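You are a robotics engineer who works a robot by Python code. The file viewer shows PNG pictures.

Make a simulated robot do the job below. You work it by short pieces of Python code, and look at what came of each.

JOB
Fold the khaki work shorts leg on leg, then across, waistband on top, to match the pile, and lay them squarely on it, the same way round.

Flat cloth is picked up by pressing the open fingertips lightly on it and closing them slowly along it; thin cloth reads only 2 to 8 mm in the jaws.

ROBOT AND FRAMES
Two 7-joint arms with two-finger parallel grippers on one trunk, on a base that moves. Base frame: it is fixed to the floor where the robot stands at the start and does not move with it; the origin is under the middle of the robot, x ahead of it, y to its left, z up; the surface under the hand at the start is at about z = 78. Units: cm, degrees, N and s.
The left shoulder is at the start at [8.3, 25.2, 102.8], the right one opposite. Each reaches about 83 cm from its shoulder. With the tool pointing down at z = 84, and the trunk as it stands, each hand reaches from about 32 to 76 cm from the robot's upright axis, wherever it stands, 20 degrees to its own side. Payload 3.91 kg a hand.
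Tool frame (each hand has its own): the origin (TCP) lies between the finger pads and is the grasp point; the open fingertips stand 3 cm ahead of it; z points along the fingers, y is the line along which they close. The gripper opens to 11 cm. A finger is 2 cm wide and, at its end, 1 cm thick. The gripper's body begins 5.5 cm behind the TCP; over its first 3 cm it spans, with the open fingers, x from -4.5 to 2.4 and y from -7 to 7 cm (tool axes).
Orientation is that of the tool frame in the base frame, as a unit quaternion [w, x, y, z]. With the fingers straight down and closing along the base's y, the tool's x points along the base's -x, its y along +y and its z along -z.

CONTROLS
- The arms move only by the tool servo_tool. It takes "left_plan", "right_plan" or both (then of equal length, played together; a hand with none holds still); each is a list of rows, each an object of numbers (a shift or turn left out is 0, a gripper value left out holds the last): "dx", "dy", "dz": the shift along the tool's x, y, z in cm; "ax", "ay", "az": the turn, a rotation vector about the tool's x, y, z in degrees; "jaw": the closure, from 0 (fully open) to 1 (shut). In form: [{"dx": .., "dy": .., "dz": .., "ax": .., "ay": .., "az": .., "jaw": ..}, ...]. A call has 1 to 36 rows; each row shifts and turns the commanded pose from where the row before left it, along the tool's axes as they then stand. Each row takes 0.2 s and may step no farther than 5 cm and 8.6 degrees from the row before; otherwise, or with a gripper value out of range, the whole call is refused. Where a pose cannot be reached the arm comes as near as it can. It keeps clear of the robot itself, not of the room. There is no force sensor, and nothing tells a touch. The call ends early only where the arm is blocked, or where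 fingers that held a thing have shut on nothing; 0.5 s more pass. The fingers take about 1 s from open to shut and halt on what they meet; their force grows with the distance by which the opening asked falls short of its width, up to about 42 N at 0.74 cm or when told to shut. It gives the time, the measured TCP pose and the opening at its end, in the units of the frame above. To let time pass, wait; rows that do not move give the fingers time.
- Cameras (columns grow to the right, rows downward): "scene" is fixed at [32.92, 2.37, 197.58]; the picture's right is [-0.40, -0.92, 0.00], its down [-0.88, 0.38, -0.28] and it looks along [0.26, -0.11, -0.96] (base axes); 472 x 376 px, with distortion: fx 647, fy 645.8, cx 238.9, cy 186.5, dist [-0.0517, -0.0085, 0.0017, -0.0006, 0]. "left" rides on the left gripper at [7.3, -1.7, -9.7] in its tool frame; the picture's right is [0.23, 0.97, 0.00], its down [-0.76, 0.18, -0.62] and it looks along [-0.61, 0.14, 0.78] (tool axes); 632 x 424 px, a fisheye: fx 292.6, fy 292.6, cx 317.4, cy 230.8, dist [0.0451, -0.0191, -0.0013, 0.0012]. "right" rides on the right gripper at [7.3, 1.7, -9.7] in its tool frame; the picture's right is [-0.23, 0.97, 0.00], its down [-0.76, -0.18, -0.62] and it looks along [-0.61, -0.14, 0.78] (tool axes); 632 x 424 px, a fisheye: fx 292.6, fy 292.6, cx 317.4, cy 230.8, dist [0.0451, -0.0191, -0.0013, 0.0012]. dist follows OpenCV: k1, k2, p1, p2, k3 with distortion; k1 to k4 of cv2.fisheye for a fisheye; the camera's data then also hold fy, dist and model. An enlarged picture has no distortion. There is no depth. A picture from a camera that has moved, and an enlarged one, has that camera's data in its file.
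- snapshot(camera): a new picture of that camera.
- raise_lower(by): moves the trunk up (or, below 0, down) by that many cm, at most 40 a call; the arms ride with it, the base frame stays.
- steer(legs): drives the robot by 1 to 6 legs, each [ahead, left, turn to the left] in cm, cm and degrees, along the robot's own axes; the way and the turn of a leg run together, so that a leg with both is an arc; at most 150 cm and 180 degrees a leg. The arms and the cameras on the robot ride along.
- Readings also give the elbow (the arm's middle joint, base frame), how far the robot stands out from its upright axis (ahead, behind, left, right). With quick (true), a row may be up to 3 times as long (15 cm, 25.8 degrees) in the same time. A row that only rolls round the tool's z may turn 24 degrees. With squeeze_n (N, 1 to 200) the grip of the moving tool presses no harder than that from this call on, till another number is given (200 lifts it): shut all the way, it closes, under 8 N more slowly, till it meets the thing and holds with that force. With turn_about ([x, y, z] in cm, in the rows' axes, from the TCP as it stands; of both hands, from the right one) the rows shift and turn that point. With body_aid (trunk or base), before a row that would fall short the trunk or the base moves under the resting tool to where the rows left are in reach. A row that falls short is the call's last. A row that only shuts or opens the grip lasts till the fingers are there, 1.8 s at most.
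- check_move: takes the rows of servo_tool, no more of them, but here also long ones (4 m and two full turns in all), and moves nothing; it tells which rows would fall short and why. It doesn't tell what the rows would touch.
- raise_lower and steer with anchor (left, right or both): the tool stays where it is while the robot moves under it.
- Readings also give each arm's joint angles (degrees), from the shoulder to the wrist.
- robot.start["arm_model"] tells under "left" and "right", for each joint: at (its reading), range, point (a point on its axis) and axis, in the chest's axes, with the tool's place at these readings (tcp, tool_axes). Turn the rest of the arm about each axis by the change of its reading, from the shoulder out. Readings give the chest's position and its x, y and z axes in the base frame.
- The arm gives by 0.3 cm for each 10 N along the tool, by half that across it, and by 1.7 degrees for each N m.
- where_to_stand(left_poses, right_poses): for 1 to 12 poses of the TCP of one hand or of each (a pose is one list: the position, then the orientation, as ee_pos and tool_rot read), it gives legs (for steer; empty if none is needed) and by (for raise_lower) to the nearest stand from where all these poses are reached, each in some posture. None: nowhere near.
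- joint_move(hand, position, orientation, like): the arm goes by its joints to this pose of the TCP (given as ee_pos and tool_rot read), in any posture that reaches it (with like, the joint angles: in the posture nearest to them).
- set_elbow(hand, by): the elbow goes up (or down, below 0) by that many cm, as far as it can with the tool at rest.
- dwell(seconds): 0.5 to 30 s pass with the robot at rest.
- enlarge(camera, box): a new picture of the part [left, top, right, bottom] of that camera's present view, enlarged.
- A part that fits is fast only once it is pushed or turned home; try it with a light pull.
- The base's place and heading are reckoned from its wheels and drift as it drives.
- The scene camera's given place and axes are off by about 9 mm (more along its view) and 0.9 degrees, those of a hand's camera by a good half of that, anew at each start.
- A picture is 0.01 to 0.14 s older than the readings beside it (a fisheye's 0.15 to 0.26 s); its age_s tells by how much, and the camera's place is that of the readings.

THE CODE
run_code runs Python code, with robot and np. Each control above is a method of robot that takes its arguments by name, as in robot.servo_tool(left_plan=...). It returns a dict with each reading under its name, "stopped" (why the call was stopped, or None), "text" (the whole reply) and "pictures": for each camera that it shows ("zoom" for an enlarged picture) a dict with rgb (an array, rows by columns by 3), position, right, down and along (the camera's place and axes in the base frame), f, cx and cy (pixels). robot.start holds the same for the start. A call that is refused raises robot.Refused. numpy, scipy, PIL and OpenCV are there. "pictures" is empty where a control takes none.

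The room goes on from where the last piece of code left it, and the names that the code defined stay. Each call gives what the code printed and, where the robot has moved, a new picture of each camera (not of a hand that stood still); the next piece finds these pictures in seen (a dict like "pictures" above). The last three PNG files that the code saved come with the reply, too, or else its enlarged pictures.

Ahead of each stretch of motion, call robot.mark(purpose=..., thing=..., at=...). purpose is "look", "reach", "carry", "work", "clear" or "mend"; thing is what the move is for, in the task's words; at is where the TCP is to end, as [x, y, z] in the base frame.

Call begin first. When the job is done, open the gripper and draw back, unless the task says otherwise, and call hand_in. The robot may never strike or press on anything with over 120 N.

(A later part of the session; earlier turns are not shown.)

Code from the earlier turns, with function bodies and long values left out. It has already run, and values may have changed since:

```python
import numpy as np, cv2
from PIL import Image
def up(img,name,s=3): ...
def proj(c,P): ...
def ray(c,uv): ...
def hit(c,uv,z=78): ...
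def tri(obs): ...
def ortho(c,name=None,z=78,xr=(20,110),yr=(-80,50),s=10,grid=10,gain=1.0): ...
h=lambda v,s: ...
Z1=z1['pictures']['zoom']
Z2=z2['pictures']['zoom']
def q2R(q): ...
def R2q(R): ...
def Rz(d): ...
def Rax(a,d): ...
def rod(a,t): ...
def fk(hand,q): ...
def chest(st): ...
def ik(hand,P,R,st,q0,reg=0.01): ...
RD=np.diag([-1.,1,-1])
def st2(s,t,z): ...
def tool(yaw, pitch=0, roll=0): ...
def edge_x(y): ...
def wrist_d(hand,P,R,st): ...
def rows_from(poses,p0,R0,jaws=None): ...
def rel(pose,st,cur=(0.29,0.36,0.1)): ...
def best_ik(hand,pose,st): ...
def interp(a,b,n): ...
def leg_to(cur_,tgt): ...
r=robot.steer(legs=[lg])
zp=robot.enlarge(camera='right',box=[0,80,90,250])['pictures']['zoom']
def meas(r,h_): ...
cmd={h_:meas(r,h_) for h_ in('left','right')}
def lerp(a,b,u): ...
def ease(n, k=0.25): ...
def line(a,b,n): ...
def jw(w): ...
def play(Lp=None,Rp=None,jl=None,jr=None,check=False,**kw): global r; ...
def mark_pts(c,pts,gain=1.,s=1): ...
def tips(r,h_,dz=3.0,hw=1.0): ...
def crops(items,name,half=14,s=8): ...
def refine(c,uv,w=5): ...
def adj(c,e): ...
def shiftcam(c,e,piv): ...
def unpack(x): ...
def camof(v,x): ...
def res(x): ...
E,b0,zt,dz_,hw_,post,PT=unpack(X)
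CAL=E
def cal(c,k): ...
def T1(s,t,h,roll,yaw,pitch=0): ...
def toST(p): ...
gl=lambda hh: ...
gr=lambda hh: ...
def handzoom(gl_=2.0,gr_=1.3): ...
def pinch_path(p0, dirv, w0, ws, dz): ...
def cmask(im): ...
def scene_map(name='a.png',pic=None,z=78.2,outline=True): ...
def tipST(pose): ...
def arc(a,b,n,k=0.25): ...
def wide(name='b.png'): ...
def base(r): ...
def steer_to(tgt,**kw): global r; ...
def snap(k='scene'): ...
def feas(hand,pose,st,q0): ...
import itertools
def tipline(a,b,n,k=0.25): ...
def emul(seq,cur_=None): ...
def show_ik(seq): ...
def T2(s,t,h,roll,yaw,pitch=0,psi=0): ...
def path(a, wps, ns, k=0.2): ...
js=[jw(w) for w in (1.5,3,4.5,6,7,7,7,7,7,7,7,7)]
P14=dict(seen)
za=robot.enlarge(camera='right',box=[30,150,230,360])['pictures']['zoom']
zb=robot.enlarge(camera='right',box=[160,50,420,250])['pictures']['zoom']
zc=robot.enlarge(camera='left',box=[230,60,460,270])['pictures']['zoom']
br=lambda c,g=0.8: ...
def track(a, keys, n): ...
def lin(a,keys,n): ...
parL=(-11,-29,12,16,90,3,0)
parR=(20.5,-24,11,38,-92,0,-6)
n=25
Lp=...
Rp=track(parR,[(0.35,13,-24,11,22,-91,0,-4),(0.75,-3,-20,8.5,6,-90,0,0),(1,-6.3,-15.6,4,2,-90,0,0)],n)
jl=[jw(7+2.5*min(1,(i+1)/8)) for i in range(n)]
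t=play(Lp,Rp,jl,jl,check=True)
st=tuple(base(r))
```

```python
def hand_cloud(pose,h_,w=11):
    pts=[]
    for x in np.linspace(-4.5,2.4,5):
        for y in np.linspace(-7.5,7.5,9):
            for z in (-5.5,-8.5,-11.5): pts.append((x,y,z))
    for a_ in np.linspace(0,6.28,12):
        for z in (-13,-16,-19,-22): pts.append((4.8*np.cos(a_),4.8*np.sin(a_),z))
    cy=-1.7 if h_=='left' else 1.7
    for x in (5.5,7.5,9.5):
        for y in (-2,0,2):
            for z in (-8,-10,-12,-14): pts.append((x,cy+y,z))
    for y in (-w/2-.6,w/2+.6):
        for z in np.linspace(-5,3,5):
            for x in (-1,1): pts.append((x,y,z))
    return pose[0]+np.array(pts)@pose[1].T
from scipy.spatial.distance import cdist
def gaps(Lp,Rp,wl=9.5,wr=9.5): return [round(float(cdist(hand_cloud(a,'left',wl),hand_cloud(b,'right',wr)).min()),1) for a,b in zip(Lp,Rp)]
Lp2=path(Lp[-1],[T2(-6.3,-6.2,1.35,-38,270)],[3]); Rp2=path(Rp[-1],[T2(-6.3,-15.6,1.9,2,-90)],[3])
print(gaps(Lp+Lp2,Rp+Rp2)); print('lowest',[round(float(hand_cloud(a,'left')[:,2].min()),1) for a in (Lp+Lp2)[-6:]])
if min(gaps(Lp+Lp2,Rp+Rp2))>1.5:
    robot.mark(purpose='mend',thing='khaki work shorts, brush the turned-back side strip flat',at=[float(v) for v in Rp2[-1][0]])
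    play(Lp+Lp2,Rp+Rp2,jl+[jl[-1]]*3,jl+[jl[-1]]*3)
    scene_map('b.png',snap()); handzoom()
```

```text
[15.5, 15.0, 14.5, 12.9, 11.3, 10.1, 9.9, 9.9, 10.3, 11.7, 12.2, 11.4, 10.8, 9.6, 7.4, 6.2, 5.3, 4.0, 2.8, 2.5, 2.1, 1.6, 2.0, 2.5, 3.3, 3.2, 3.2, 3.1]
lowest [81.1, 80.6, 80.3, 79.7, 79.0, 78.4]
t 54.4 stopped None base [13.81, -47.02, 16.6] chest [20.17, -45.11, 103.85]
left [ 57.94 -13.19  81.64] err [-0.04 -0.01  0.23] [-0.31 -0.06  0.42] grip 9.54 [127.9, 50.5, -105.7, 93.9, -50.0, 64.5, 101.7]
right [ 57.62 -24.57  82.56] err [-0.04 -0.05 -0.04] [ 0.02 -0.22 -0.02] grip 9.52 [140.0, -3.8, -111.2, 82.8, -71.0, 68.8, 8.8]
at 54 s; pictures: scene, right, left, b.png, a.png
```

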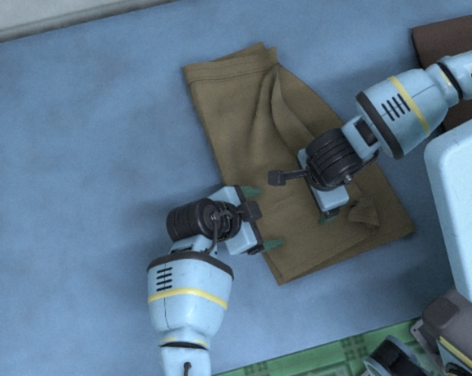

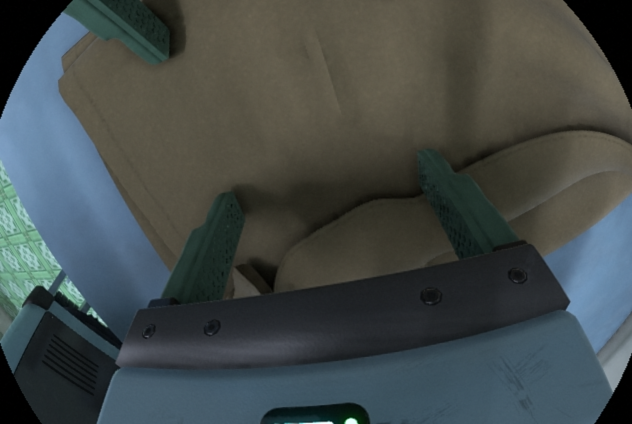

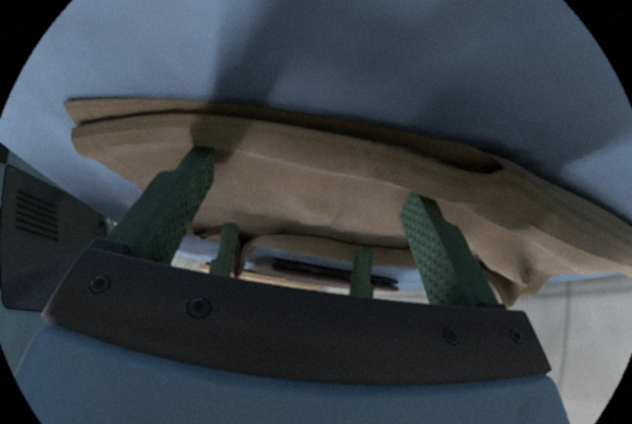

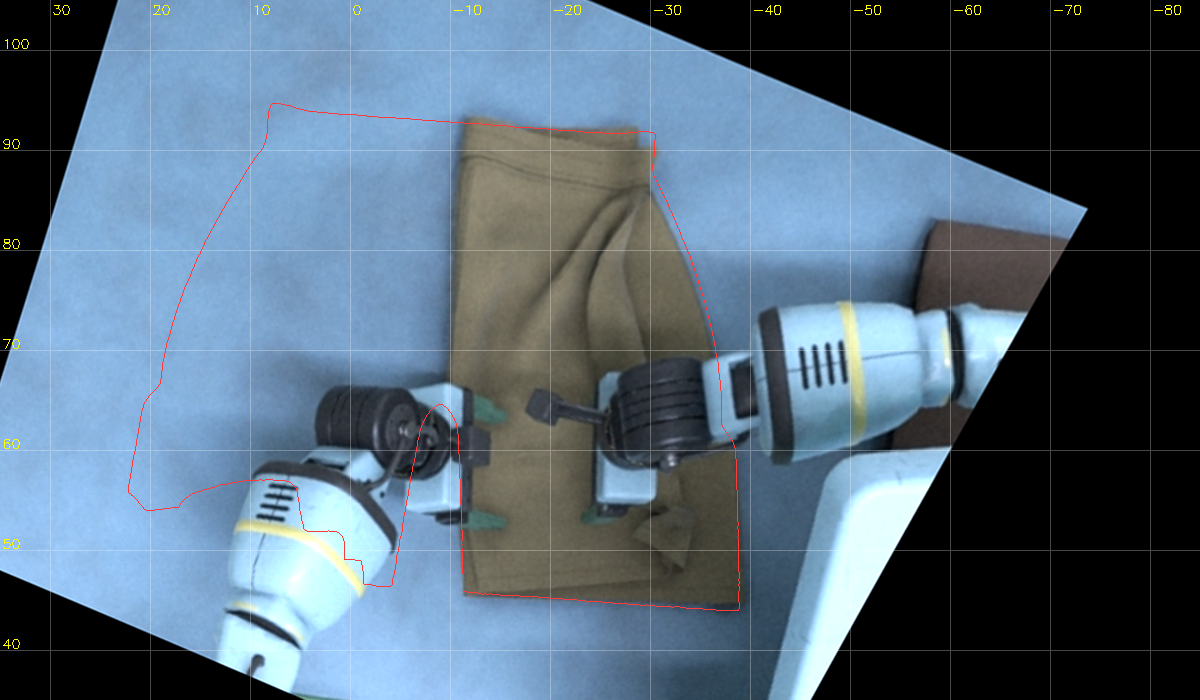

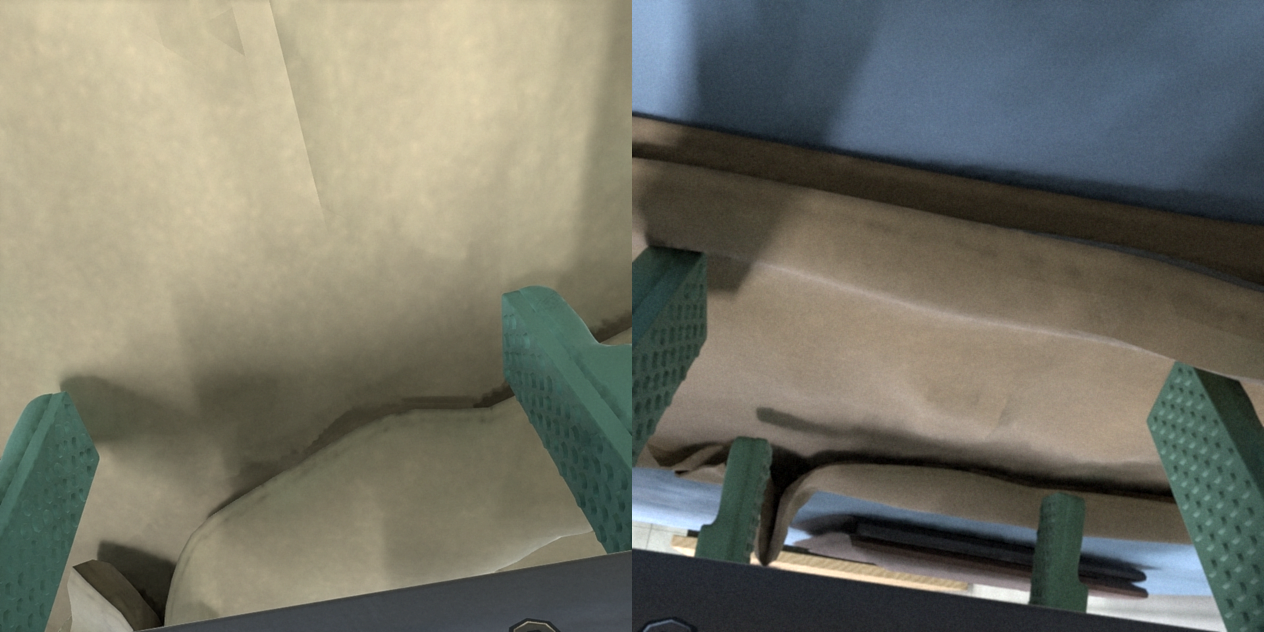

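```python
Rp=[T2(-6.3,-15.4,1.35,2,-90),T2(-6.3,-15.6,0.95,1,-90)]+path(T2(-6.3,-15.6,0.95,1,-90),[T2(-7.0,-25.5,0.95,0,-90)],[9])
Lp=[T2(-6.3,-6.2,1.25,-38,270)]*len(Rp)
play(Lp,Rp); scene_map('b.png',snap()); handzoom();
```

```text
t 57.6 stopped None base [13.81, -47.02, 16.6] chest [20.18, -45.11, 103.77]
left [ 57.94 -13.19  81.63] err [-0.04 -0.01  0.32] [-0.38  0.02  0.4 ] grip 9.54 [127.9, 50.6, -105.6, 93.9, -49.9, 64.5, 101.7]
right [ 56.71 -34.32  81.62] err [ 0.02 -0.03 -0.03] [ 0.16 -0.   -0.02] grip 9.52 [144.2, 9.9, -115.3, 104.0, -74.6, 64.9, 14.7]
at 58 s; pictures: scene, right, b.png, a.png
```

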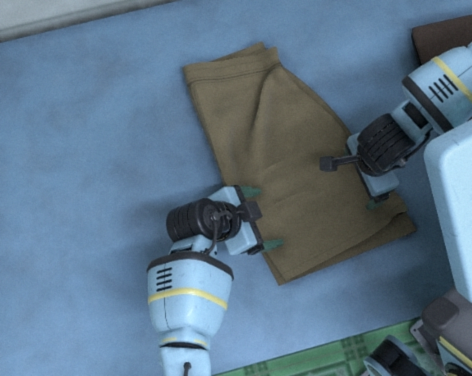

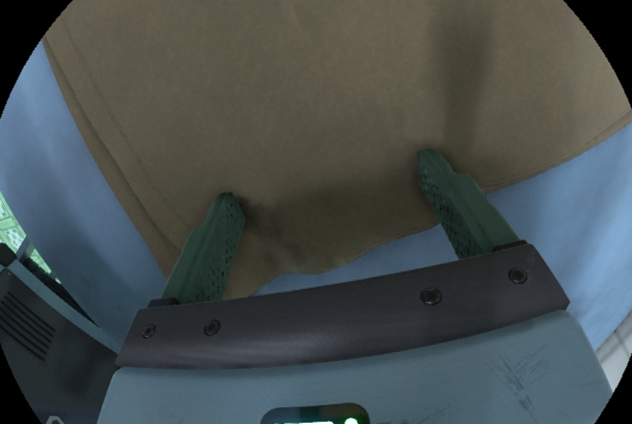

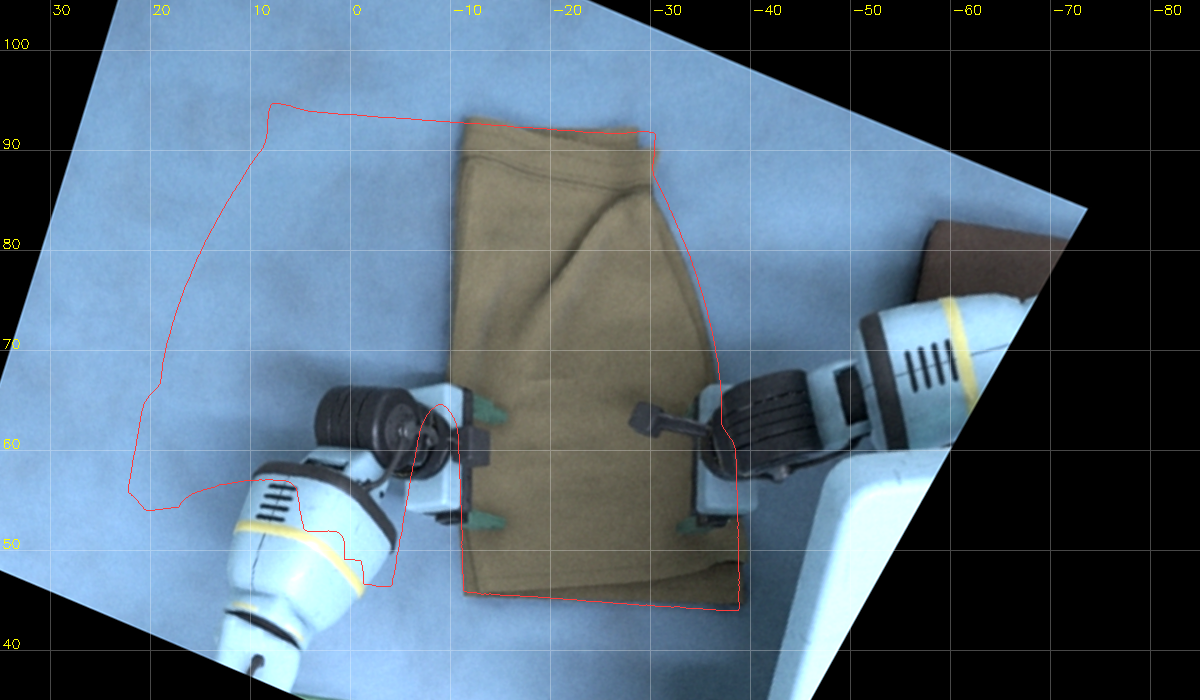

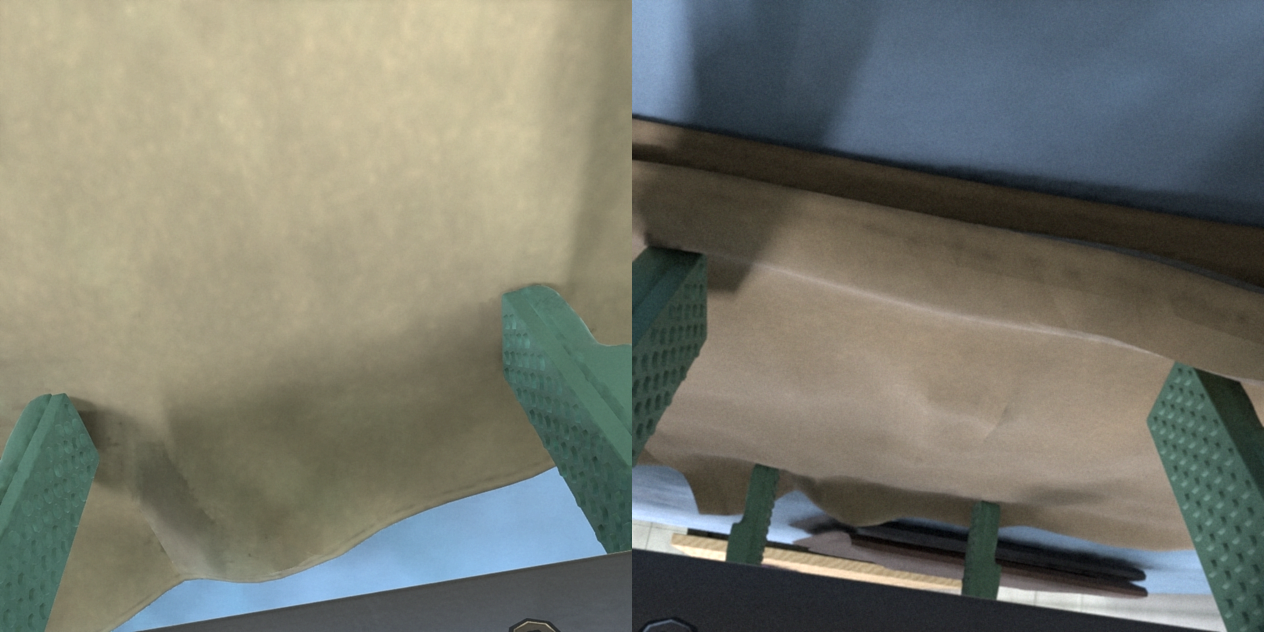

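```python
def cam0(c,kind):
    c=adj(c,CAL[kind]); c=shiftcam(c,post[(kind,0)],c['position']); return shiftcam(c,np.r_[b0[:2],0,0,0,b0[2]],np.zeros(3))
def cam1(c,kind):
    c=adj(c,CAL[kind]); return shiftcam(c,post[(kind,0)],c['position'])
cZ1=cam0(Z1,'right'); cZ2=cal(Z2,'scene'); cZ3=cam0(ZL50,'left'); cZ30=cam0(ZL30,'left'); czp=cam1(zp,'right')
print('far-left',tri([(cZ2,(325,64)),(cZ30,(478,587)),(czp,(240,602))]))
print('near-left',tri([(cZ2,(411,324)),(cZ3,(80,449)),(czp,(134,410))]))
for zt_ in (82.0,82.5):
    print(zt_,'waist centre corner',hit(czp,(27,563),zt_).round(1),'waist outer',hit(cZ1,(180,339),zt_).round(1))
for n_,uv,zs in [('brown hem upper',(188,222),(80.7,81.2,81.7)),('brown hem lower',(193,191),(80.2,80.7,81.2)),('dark hem upper',(228,157),(78.3,78.8,79.3)),('dark hem 2',(221,187),(78,78.5,79)),('dark waist',(197,305),(79.5,80))]:
    print(n_,[hit(cZ1,uv,z_)[0].round(1).tolist() for z_ in zs])
ims=[ortho(c,None,z=z_,xr=(43,86),yr=(-85,-46),s=15,grid=5,gain=1.5) for c,z_ in ((cZ1,80.8),(cZ2,82.3),(czp,82.3))]
Image.fromarray(np.hstack(ims)).save('a.png')
up(br(Z1)[120:470,150:550],'b.png',3)
```

```text
far-left (array([ 81.84666972, -57.76889381,  80.52122664]), [np.float64(0.028003564450349724), np.float64(0.1371357771153221), np.float64(0.16391982467181934)])
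near-left (array([ 56.14382804, -53.09004566,  79.90544989]), [np.float64(0.18064868399084724), np.float64(0.20982224523632165), np.float64(0.1307798568961646)])
82.0 waist centre corner [[ 76.5 -78.9  82. ]] waist outer [[ 57.9 -76.1  82. ]]
82.5 waist centre corner [[ 76.1 -77.8  82.5]] waist outer [[ 57.4 -75.2  82.5]]
brown hem upper [[51.2, -70.4, 80.7], [50.8, -69.6, 81.2], [50.4, -68.9, 81.7]]
brown hem lower [[49.7, -69.2, 80.2], [49.4, -68.4, 80.7], [49.0, -67.7, 81.2]]
dark hem upper [[49.5, -68.4, 78.3], [49.1, -67.7, 78.8], [48.8, -67.0, 79.3]]
dark hem 2 [[51.4, -70.8, 78.0], [51.1, -70.1, 78.5], [50.7, -69.4, 79.0]]
dark waist [[58.1, -77.1, 79.5], [57.6, -76.3, 80.0]]
at 58 s; pictures: a.png, b.png
```

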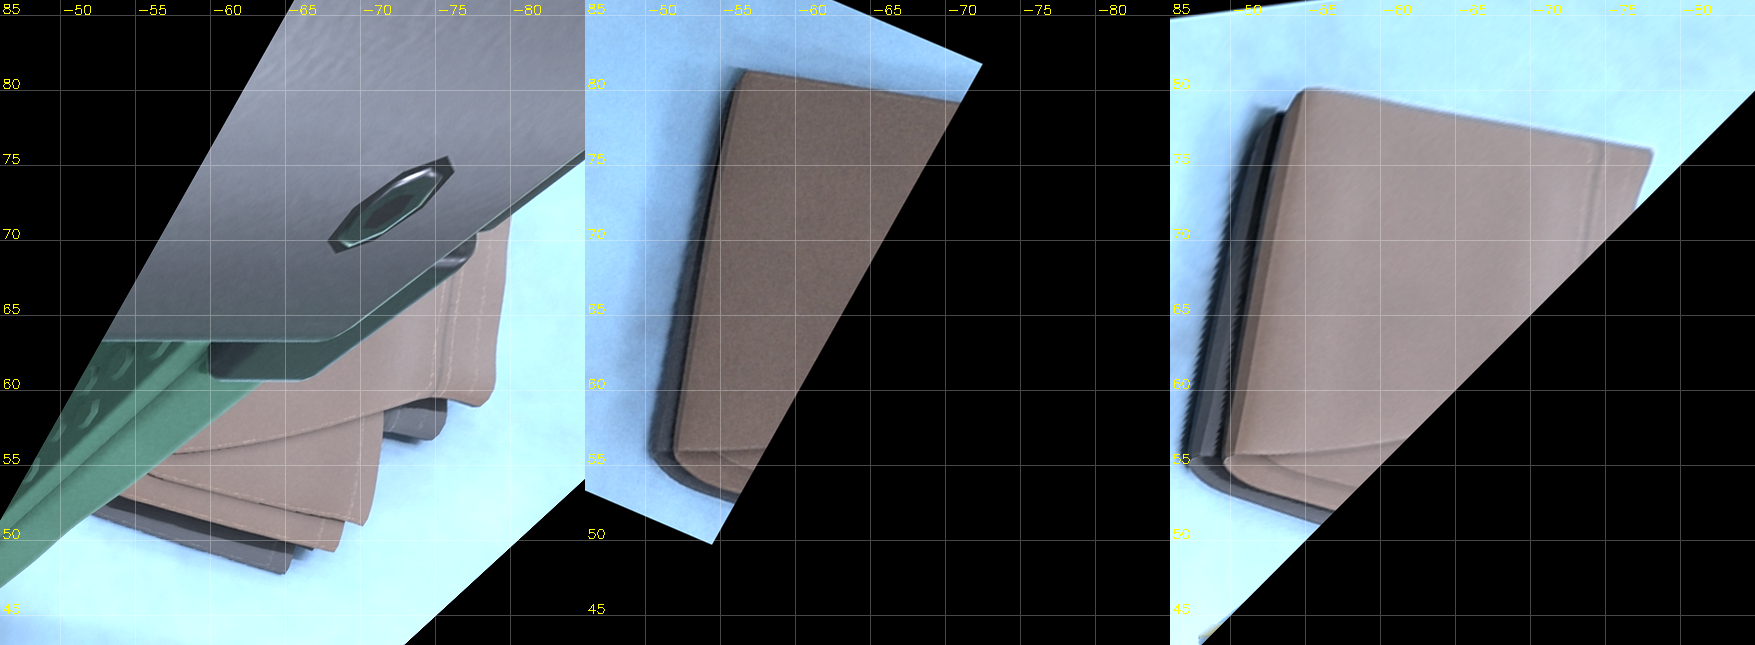

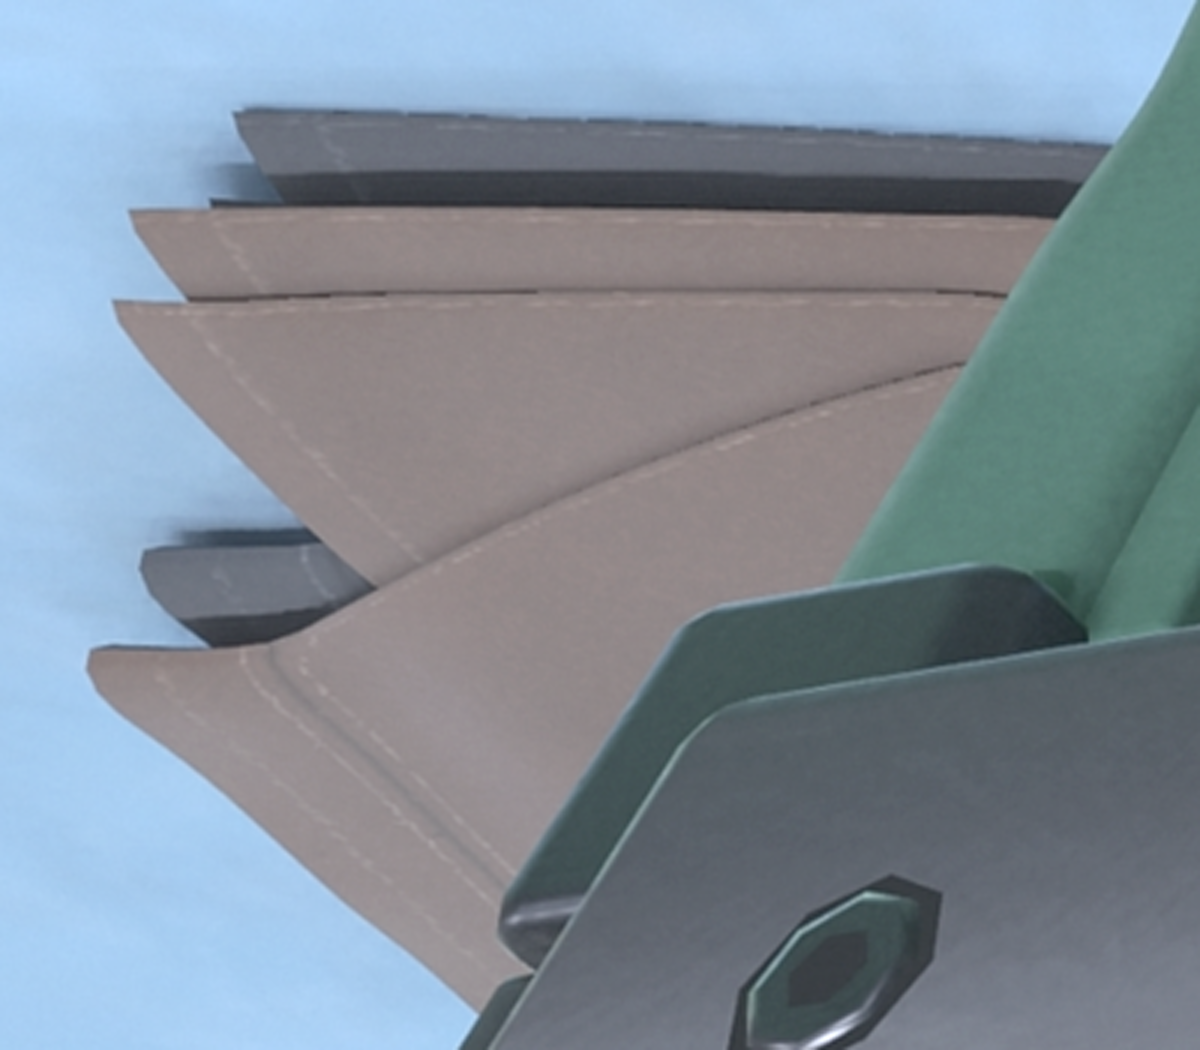

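```python
Rp=path(cmd['right'],[T2(-7.6,-26,1.25,0,-90,6),T2(-12.5,-28.3,1.25,0,-90,6)],[2,5])
Lp=[cmd['left']]*len(Rp)
t=play(Lp,Rp,check=True)
if 'every row' in t: play(None,Rp)
hovL=T2(1.8,-6.0,4.5,0,270); hovR=T2(1.8,-24.2,4.5,0,-90)
Lp=path(cmd['left'],[T2(-5.8,-6.0,4.2,-30,270),T2(-0.5,-6,5.5,-8,270),hovL],[3,4,3])
Rp=path(cmd['right'],[T2(-12.3,-28.6,4.2,0,-90,5),T2(-2.5,-25.5,5.5,0,-90,1),hovR],[3,5,2])
print(gaps(Lp,Rp)); t=play(Lp,Rp,check=True)
if 'every row' in t:
    robot.mark(purpose='reach',thing='khaki work shorts, the line of the cross fold',at=[float(v) for v in T2(1.8,-24.2,0.5,0,-90)[0]])
    play(Lp,Rp); scene_map('a.png',snap()); WR15,WL15=wide()
    Image.fromarray(np.hstack([ortho(cal(WR15,'right'),None,z=78.8,xr=(40,96),yr=(-45,-5),s=15,grid=5,gain=1.6),ortho(cal(WL15,'left'),None,z=78.8,xr=(40,96),yr=(-45,-5),s=15,grid=5,gain=2.2)])).save('c.png')
```

```text
left_plan 7 max step 0.0 0.0
right_plan 7 max step 1.22 3.38
every row is in reach
t 59.6 stopped None base [13.81, -47.02, 16.6] chest [20.19, -45.11, 103.72]
left [ 57.94 -13.19  81.63] err [-0.04 -0.01  0.32] [-0.38  0.02  0.4 ] grip 9.54 [128.0, 50.6, -105.6, 94.0, -49.9, 64.6, 101.7]
right [ 50.87 -36.94  81.9 ] err [ 0.07 -0.01 -0.03] [ 0.01  0.08 -0.02] grip 9.52 [150.4, 7.9, -116.6, 119.2, -81.6, 62.0, 32.4]
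[14.2, 13.9, 13.6, 12.2, 10.5, 8.8, 7.3, 6.2, 5.0, 4.2]
left_plan 10 max step 1.6 6.2
right_plan 10 max step 2.46 0.9
every row is in reach
t 62.1 stopped None base [13.81, -47.02, 16.6] chest [20.22, -45.08, 103.78]
left [ 66.04 -15.05  85.19] err [ 0.01 -0.   -0.01] [ 0.08 -0.08  0.14] grip 9.54 [142.8, 25.5, -116.2, 83.4, -70.8, 74.9, 123.2]
right [ 65.51 -33.23  85.14] err [-0.01  0.01 -0.06] [0.   0.   0.14] grip 9.52 [143.1, 10.1, -113.3, 86.1, -69.2, 72.6, -2.9]
at 62 s; pictures: scene, right, left, a.png, b.png, c.png
```

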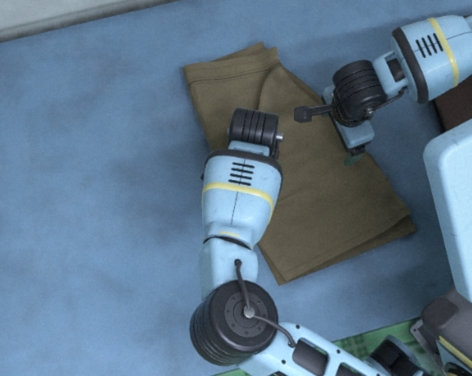

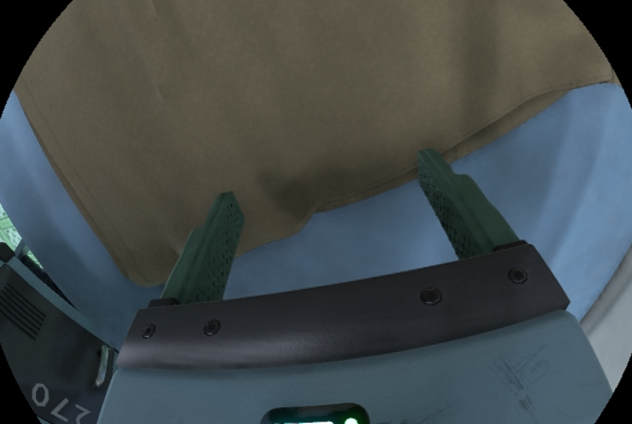

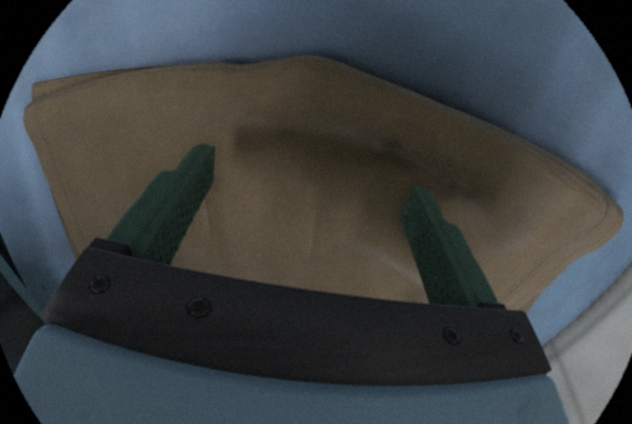

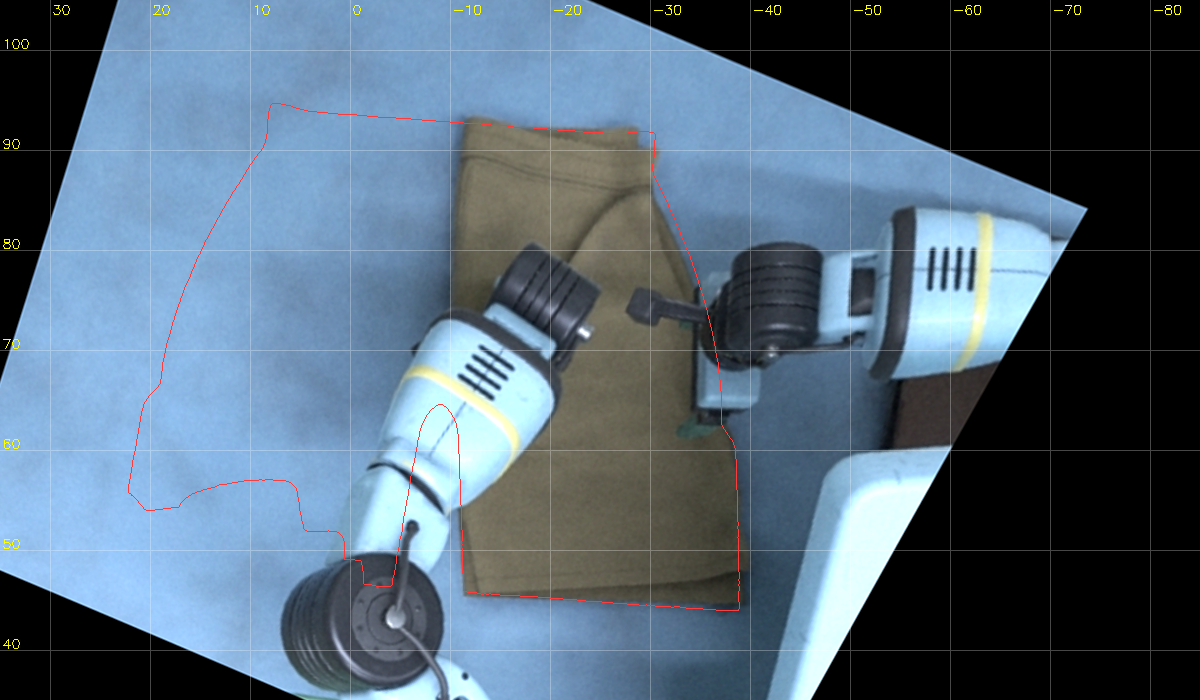

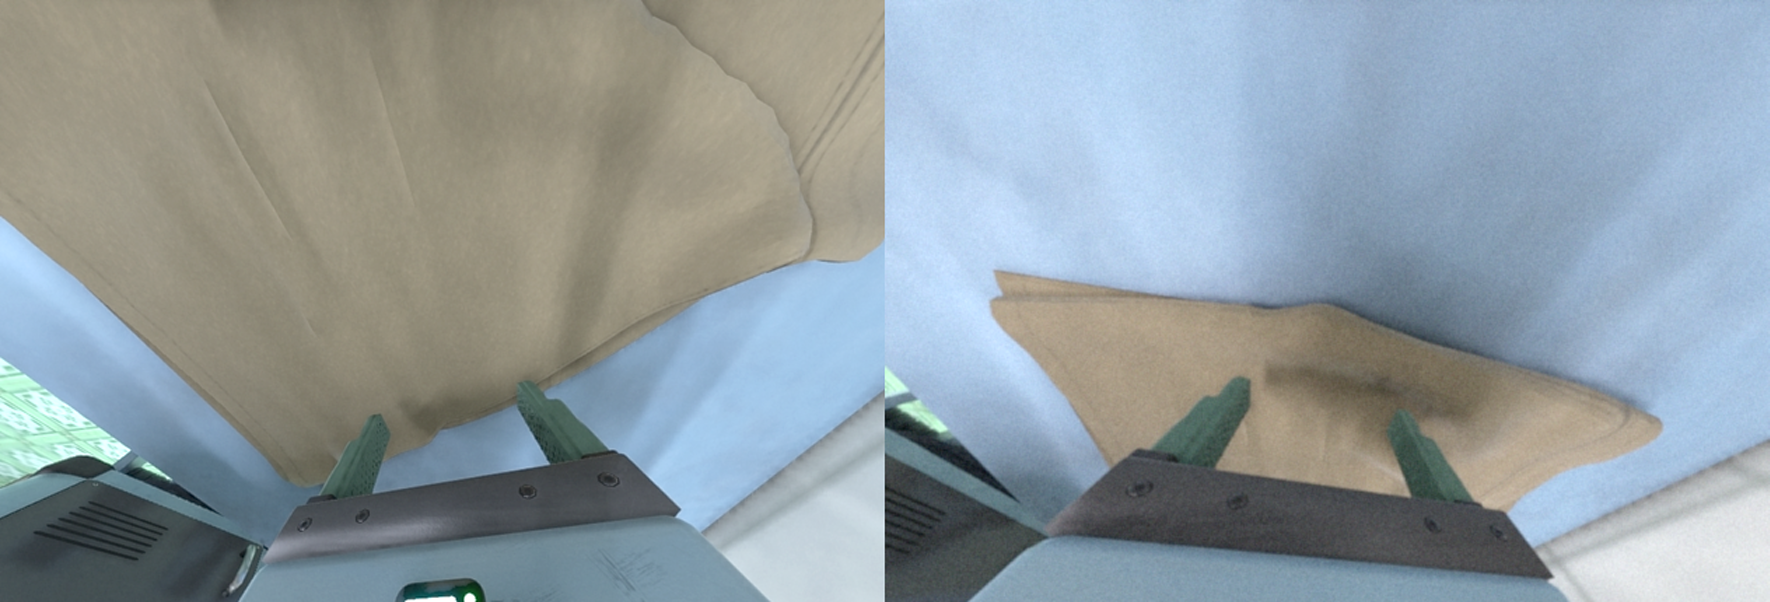

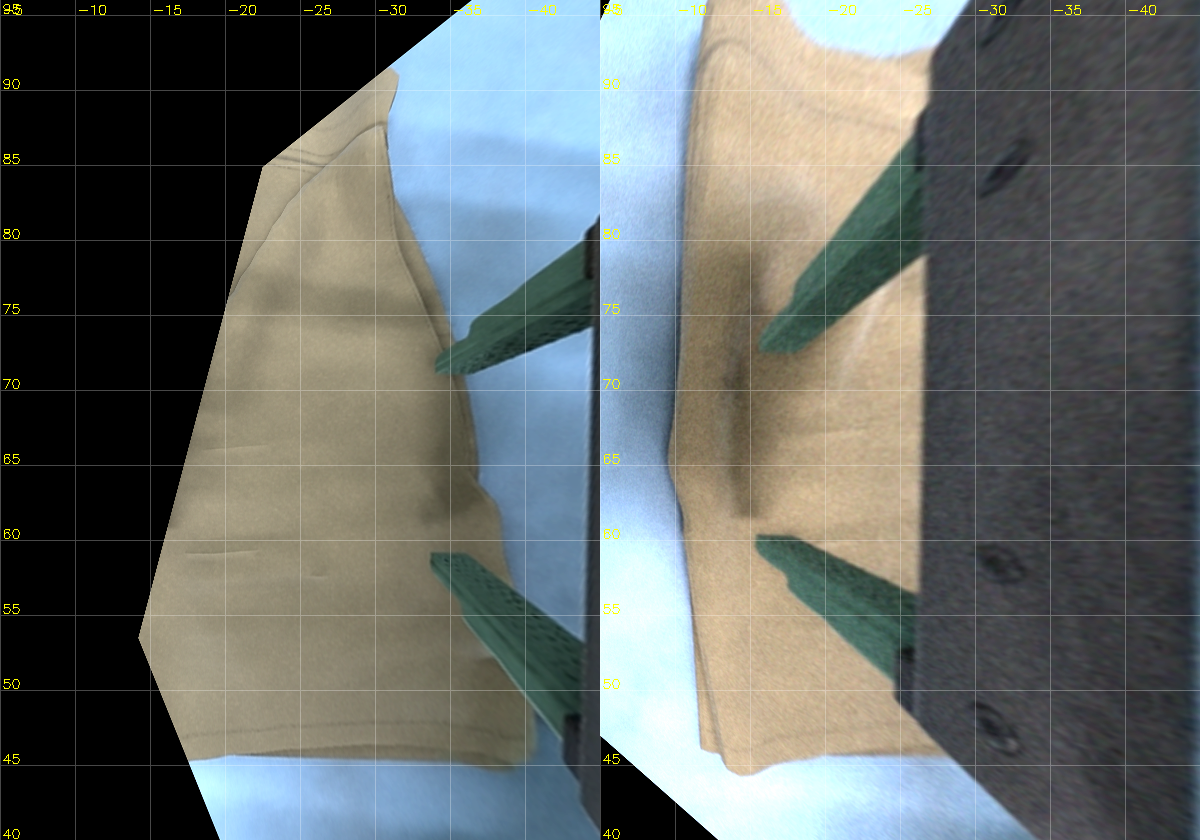

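```python
def T4(fr,s,t,z,roll=0,pitch=0,psi=0):
    o,ang=fr; Rf=Rz(ang); R=Rz(ang+psi)@Rax([0,1,0],-pitch)@Rax([1,0,0],roll)@Rz(-90)@RD
    return (np.array([o[0],o[1],0])+Rf@np.array([s,t,0])+np.array([0,0,z])-3*R[:,2],R)
FP=((56.8,-52.4),-100.3)   # pile frame: s = toward the waistband, t = toward the far, straight edge
FK=((64.4,-9.0),-1.6)
vN,vF=3.6,21.9
def drape(tau0,tau1,tau2,lf=8,ln=0):
    return [(T4(FP,25.5,vF,103,lf,tau0),T4(FP,25.5,vN,103,ln,tau0)),(T4(FP,14.5,vF,91.5,lf/2,tau1),T4(FP,14.5,vN,91.5,ln,tau1)),(T4(FP,3.8,vF,82.6,0,tau2),T4(FP,3.8,vN,82.6,ln,tau2))]
ql0=np.array(r['left_joint angles']);qr0=np.array(r['right_joint angles'])
res_=[]
for y,hd in itertools.product((-30,-35,-40,-45,-50,-55),(0,-10,-20,-30,-40)):
    st=(edge_x(y)+0.4-13,y,hd); worst=0; qs=[]
    ql=np.array([140,25,-110,70,-70,70,60.]);qr=np.array([145,0,-110,80,-70,90,30.])
    for pl,pr in drape(50,48,45):
        ql,e1,_=feas('left',pl,st,ql); qr,e2,_=feas('right',pr,st,qr); worst=max(worst,e1,e2); qs.append((round(e1,1),round(e2,1)))
    res_.append((worst,y,hd,qs))
for x_ in sorted(res_,key=lambda a:a[0])[:12]: print(round(x_[0],2),x_[1:])
```

```text
0.37 (-35, -30, [(np.float64(0.0), np.float64(0.0)), (np.float64(0.0), np.float64(0.0)), (np.float64(0.0), np.float64(0.4))])
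1.07 (-40, -20, [(np.float64(0.0), np.float64(1.1)), (np.float64(0.0), np.float64(0.0)), (np.float64(0.0), np.float64(0.0))])
1.73 (-30, -30, [(np.float64(1.7), np.float64(0.0)), (np.float64(0.0), np.float64(0.0)), (np.float64(0.0), np.float64(0.0))])
2.5 (-30, -40, [(np.float64(0.0), np.float64(0.0)), (np.float64(0.0), np.float64(0.0)), (np.float64(0.0), np.float64(2.5))])
2.51 (-45, -20, [(np.float64(0.0), np.float64(1.3)), (np.float64(0.0), np.float64(0.0)), (np.float64(0.0), np.float64(2.5))])
2.9 (-35, -20, [(np.float64(2.9), np.float64(0.8)), (np.float64(0.0), np.float64(0.0)), (np.float64(0.0), np.float64(0.0))])
4.07 (-50, -10, [(np.float64(0.0), np.float64(4.1)), (np.float64(0.0), np.float64(0.0)), (np.float64(0.0), np.float64(0.7))])
4.35 (-40, -30, [(np.float64(0.0), np.float64(0.0)), (np.float64(0.0), np.float64(0.0)), (np.float64(0.0), np.float64(4.3))])
4.59 (-45, -10, [(np.float64(1.3), np.float64(4.6)), (np.float64(0.0), np.float64(0.0)), (np.float64(0.0), np.float64(0.0))])
4.95 (-55, -10, [(np.float64(0.0), np.float64(3.8)), (np.float64(0.0), np.float64(0.0)), (np.float64(0.0), np.float64(5.0))])
5.26 (-40, -10, [(np.float64(4.8), np.float64(5.3)), (np.float64(0.0), np.float64(0.0)), (np.float64(0.0), np.float64(0.0))])
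6.0 (-55, 0, [(np.float64(0.9), np.float64(6.0)), (np.float64(0.0), np.float64(0.0)), (np.float64(0.0), np.float64(0.0))])
at 62 s; pictures: none, as the robot has not moved
```

```python
stK=tuple(base(r))
def seq_for(sP,tF=(50,45,42),tN=(38,38,38),lf=8):
    gL=T4(FK,1.9,-5.3,78.5);gR=T4(FK,1.9,-23.6,78.3)
    uL=T4(FK,1.9,-5.3,104,0,30);uR=T4(FK,1.9,-23.6,104,0,30)
    return [(gL,gR,stK,1),(uL,uR,stK,4),
      (T4(FP,25.5,vF,103,lf,tF[0]),T4(FP,25.5,vN,103,0,tN[0]),sP,8),
      (T4(FP,14.5,vF,91.5,lf/2,tF[1]),T4(FP,14.5,vN,91.5,0,tN[1]),sP,4),
      (T4(FP,3.8,vF,82.6,0,tF[2]),T4(FP,3.8,vN,82.6,0,tN[2]),sP,4),
      (T4(FP,-1,vF,89,0,tF[2]-15),T4(FP,-1,vN,89,0,tN[2]-20),sP,2)]
for sP in [(15.5,-36,-27),(15.3,-38,-24),(15,-40,-22),(16,-34,-30),(16.5,-38,-24)]:
    print(sP,emul(seq_for(sP))[:420])
show_ik(seq_for((15.3,-38,-24)))
```

```text
(15.5, -36, -27) right hand would fall short: row 21 (row 21: the arm would meet the robot's body; short by 1.2 cm and 0.0 degrees; another posture of the arm reaches the last pose; with body_aid the robot looks for a place from which the rows are in reach)
(15.3, -38, -24) right hand would fall short: row 21 (row 21: the arm would meet the robot's body; short by 3.5 cm and 0.0 degrees; another posture of the arm reaches the last pose; with body_aid the robot looks for a place from which the rows are in reach)
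(15, -40, -22) right hand would fall short: row 21 (row 21: the arm would meet the robot's body; short by 3.5 cm and 0.0 degrees; another posture of the arm reaches the last pose; with body_aid the robot looks for a place from which the rows are in reach)
(16, -34, -30) right hand would fall short: row 21 (row 21: the arm would meet the robot's body; short by 1.2 cm and 0.0 degrees; another posture of the arm reaches the last pose; with body_aid the robot looks for a place from which the rows are in reach)
(16.5, -38, -24) right hand would fall short: row 21 (row 21: the arm would meet the robot's body; short by 2.2 cm and 0.0 degrees; another posture of the arm reaches the last pose; with body_aid the robot looks for a place from which the rows are in reach)
L [ 139   26 -118   82  -73   72  122] 0.0 0.0 el [ 40.  -1. 109.] wr [ 66. -14. 101.] | R [ 139    7 -115   83  -71   70   -3] 0.0 0.0 el [ 60. -61. 110.] wr [ 66. -33. 100.] d 18.3
L [ 163   39 -107   99  -79   71  131] 0.0 0.0 el [ 30.   4. 119.] wr [ 55. -14. 123.] | R [ 167    7 -106   90  -77   85    6] 0.0 0.0 el [ 53. -63. 125.] wr [ 55. -32. 123.] d 18.3
L [137  -8 -84  32 -65  57  54] 0.0 0.0 el [ 58. -39. 110.] wr [ 74. -64. 117.] | R [ 167   16 -118   91  -75  107   45] 0.0 0.0 el [ 32. -81. 124.] wr [ 58. -65. 120.] d 18.3
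L [128  15 -89  64 -68  52  58] 0.0 0.0 el [ 65. -27. 105.] wr [ 77. -55. 107.] | R [ 156    1 -118   90  -73  101   62] 0.0 0.0 el [ 40. -75. 119.] wr [ 60. -54. 109.] d 18.3
L [120  30 -90  74 -66  53  48] 0.0 0.0 el [ 66. -18. 101.] wr [ 80. -46.  99.] | R [ 145  -17 -119   76  -74   99   69] 0.0 0.0 el [ 44. -65. 112.] wr [ 62. -43. 100.] d 18.3
L [133  29 -94  73 -68  70  55] 0.0 0.0 el [ 66. -18. 107.] wr [ 80. -46. 109.] | R [ 149  -10 -106   78  -68   93   67] 0.0 0.0 el [ 43. -69. 116.] wr [ 62. -45. 110.] d 18.3
at 62 s; pictures: scene
```

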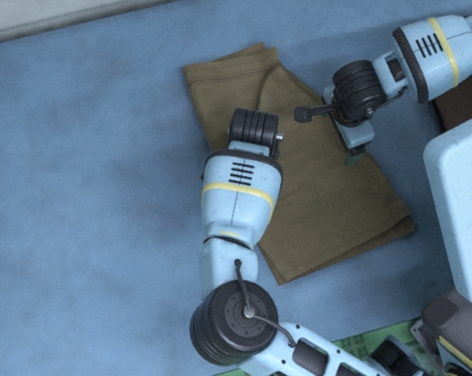

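```python
for sP,tF,tN,lf in [((16.3,-33,-27),(55,48,42),(38,38,38),14),((16.5,-31,-30),(55,48,42),(38,38,38),14),((16.5,-30,-33),(55,48,45),(40,42,42),12),((17,-28,-33),(55,48,45),(40,42,45),16),((17,-27,-37),(55,48,45),(40,42,45),14)]:
    print(sP,tN,emul(seq_for(sP,tF,tN,lf))[:260])
```

```text
(16.3, -33, -27) (38, 38, 38) every row is in reach
(16.5, -31, -30) (38, 38, 38) every row is in reach
(16.5, -30, -33) (40, 42, 42) right hand would fall short: row 21 (row 21: the arm would meet the robot's body; short by 1.2 cm and 0.0 degrees; the last pose is in reach with the trunk moved by -5.0 cm; with body_aid the robot looks for a place from which the rows are in reach)
(17, -28, -33) (40, 42, 45) right hand would fall short: row 21 (row 21: the arm would meet the robot's body; short by 2.3 cm and 1.0 degrees; another posture of the arm reaches the last pose; with body_aid the robot looks for a place from which the rows are in reach)
(17, -27, -37) (40, 42, 45) right hand would fall short: row 21, 22 (row 21: the arm would meet the robot's body; short by 3.4 cm and 1.0 degrees; the last pose is in reach with the trunk moved by 5.0 cm; with body_aid the robot looks for a place from which the rows are in reach)
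at 62 s; pictures: scene
```

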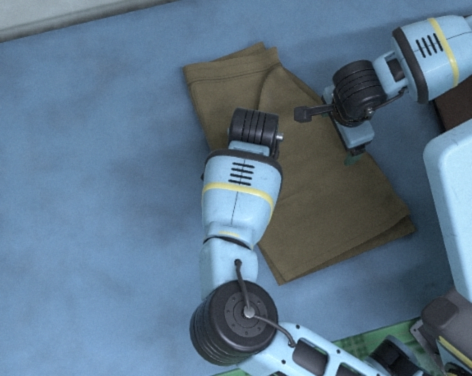

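```python
gL=lambda z:T4(FK,2.2,-5.3,z); gR=lambda z:T4(FK,2.2,-23.5,z)
Lp=[gL(z) for z in (81.3,80.2,79.3,78.75,78.42,78.42)]; Rp=[gR(z) for z in (81.2,80.0,79.1,78.5,78.1,78.1)]
play(Lp,Rp); handzoom();
```

```text
t 63.4 stopped None base [13.8, -47.02, 16.6] chest [20.15, -45.11, 103.8]
left [ 66.46 -14.41  81.83] err [ 0.01 -0.05  0.41] [ 0.08 -0.24  0.14] grip 9.56 [139.2, 25.3, -117.2, 81.9, -73.1, 72.0, 122.4]
right [ 65.94 -32.47  81.16] err [-0.    0.08  0.06] [ 0.08 -0.08  0.14] grip 9.52 [138.9, 8.2, -115.0, 83.5, -72.1, 69.7, -2.9]
at 63 s; pictures: scene, right, left, a.png
```

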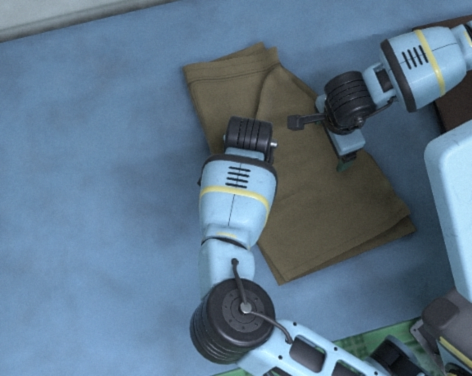

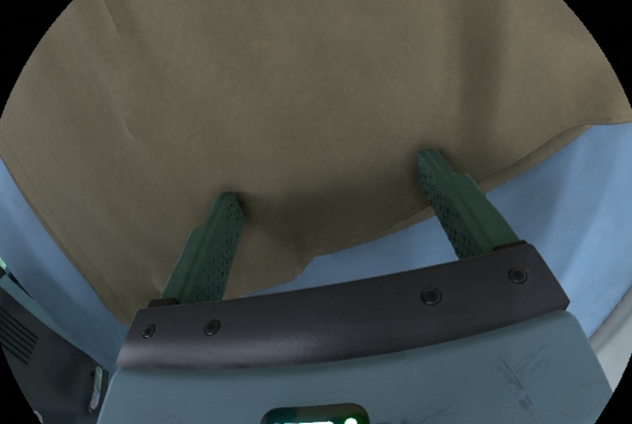

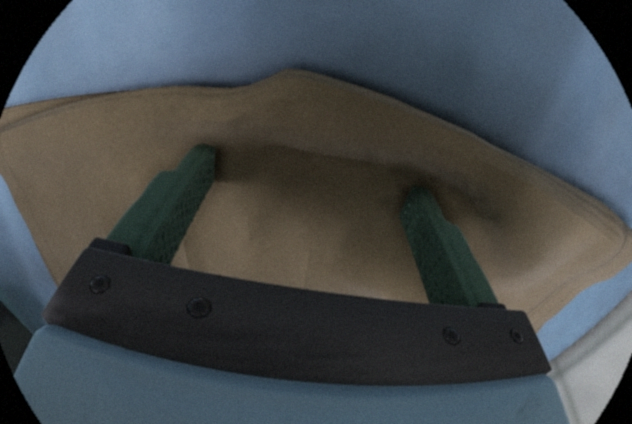

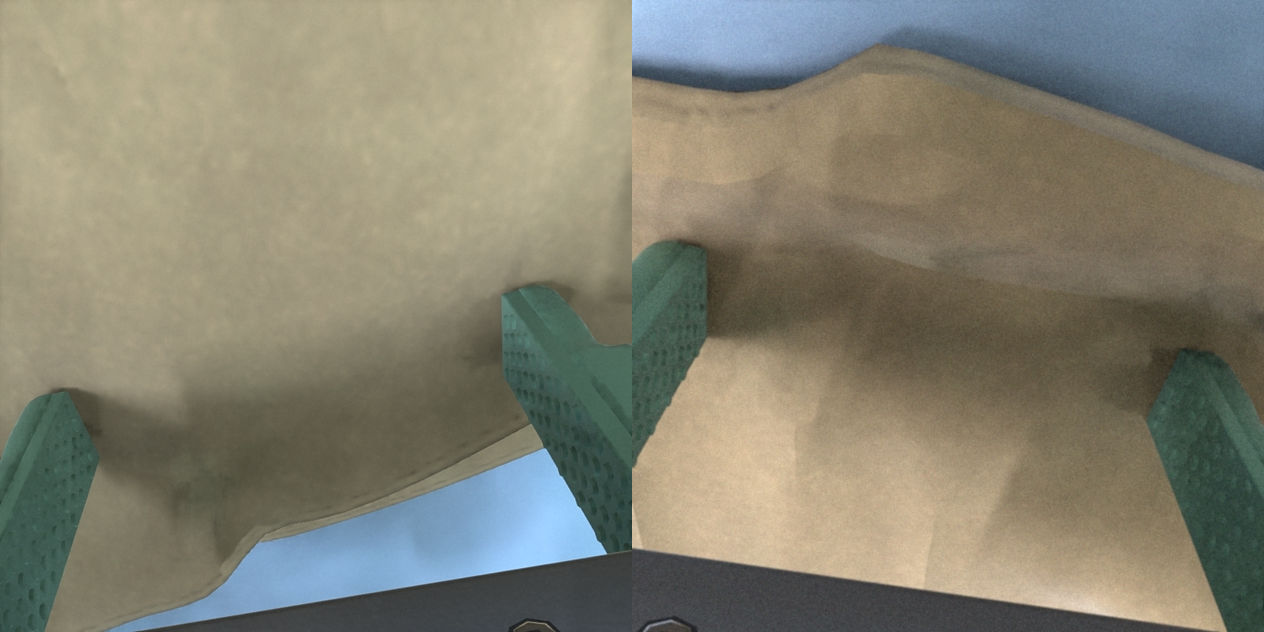

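```python
robot.mark(purpose='work',thing='khaki work shorts, fold across',at=[float(v) for v in T4(FK,2.2,-23.5,104)[0]])
ws=[9.5,9.1,8.7,8.3,7.9,7.5,7.1,6.7,6.3,5.9,5.5,5.1]
js=[jw(w) for w in ws]
play([gL(78.52)]*len(ws),[gR(77.88)]*len(ws),js,js); handzoom(); scene_map('b.png',snap())
```

```text
t 68.2 stopped None base [13.81, -47.02, 16.6] chest [20.17, -45.12, 103.79]
left [ 66.48 -14.46  81.84] err [ 0.03 -0.1   0.32] [-0.33 -0.16  0.14] grip 5.04 [139.1, 25.4, -116.9, 81.8, -72.9, 72.0, 122.2]
right [ 65.9  -32.49  81.12] err [-0.04  0.06  0.24] [-0.08 -0.08 -0.02] grip 5.09 [138.8, 8.2, -114.9, 83.5, -72.2, 69.9, -2.7]
at 68 s; pictures: scene, right, left, a.png, b.png
```

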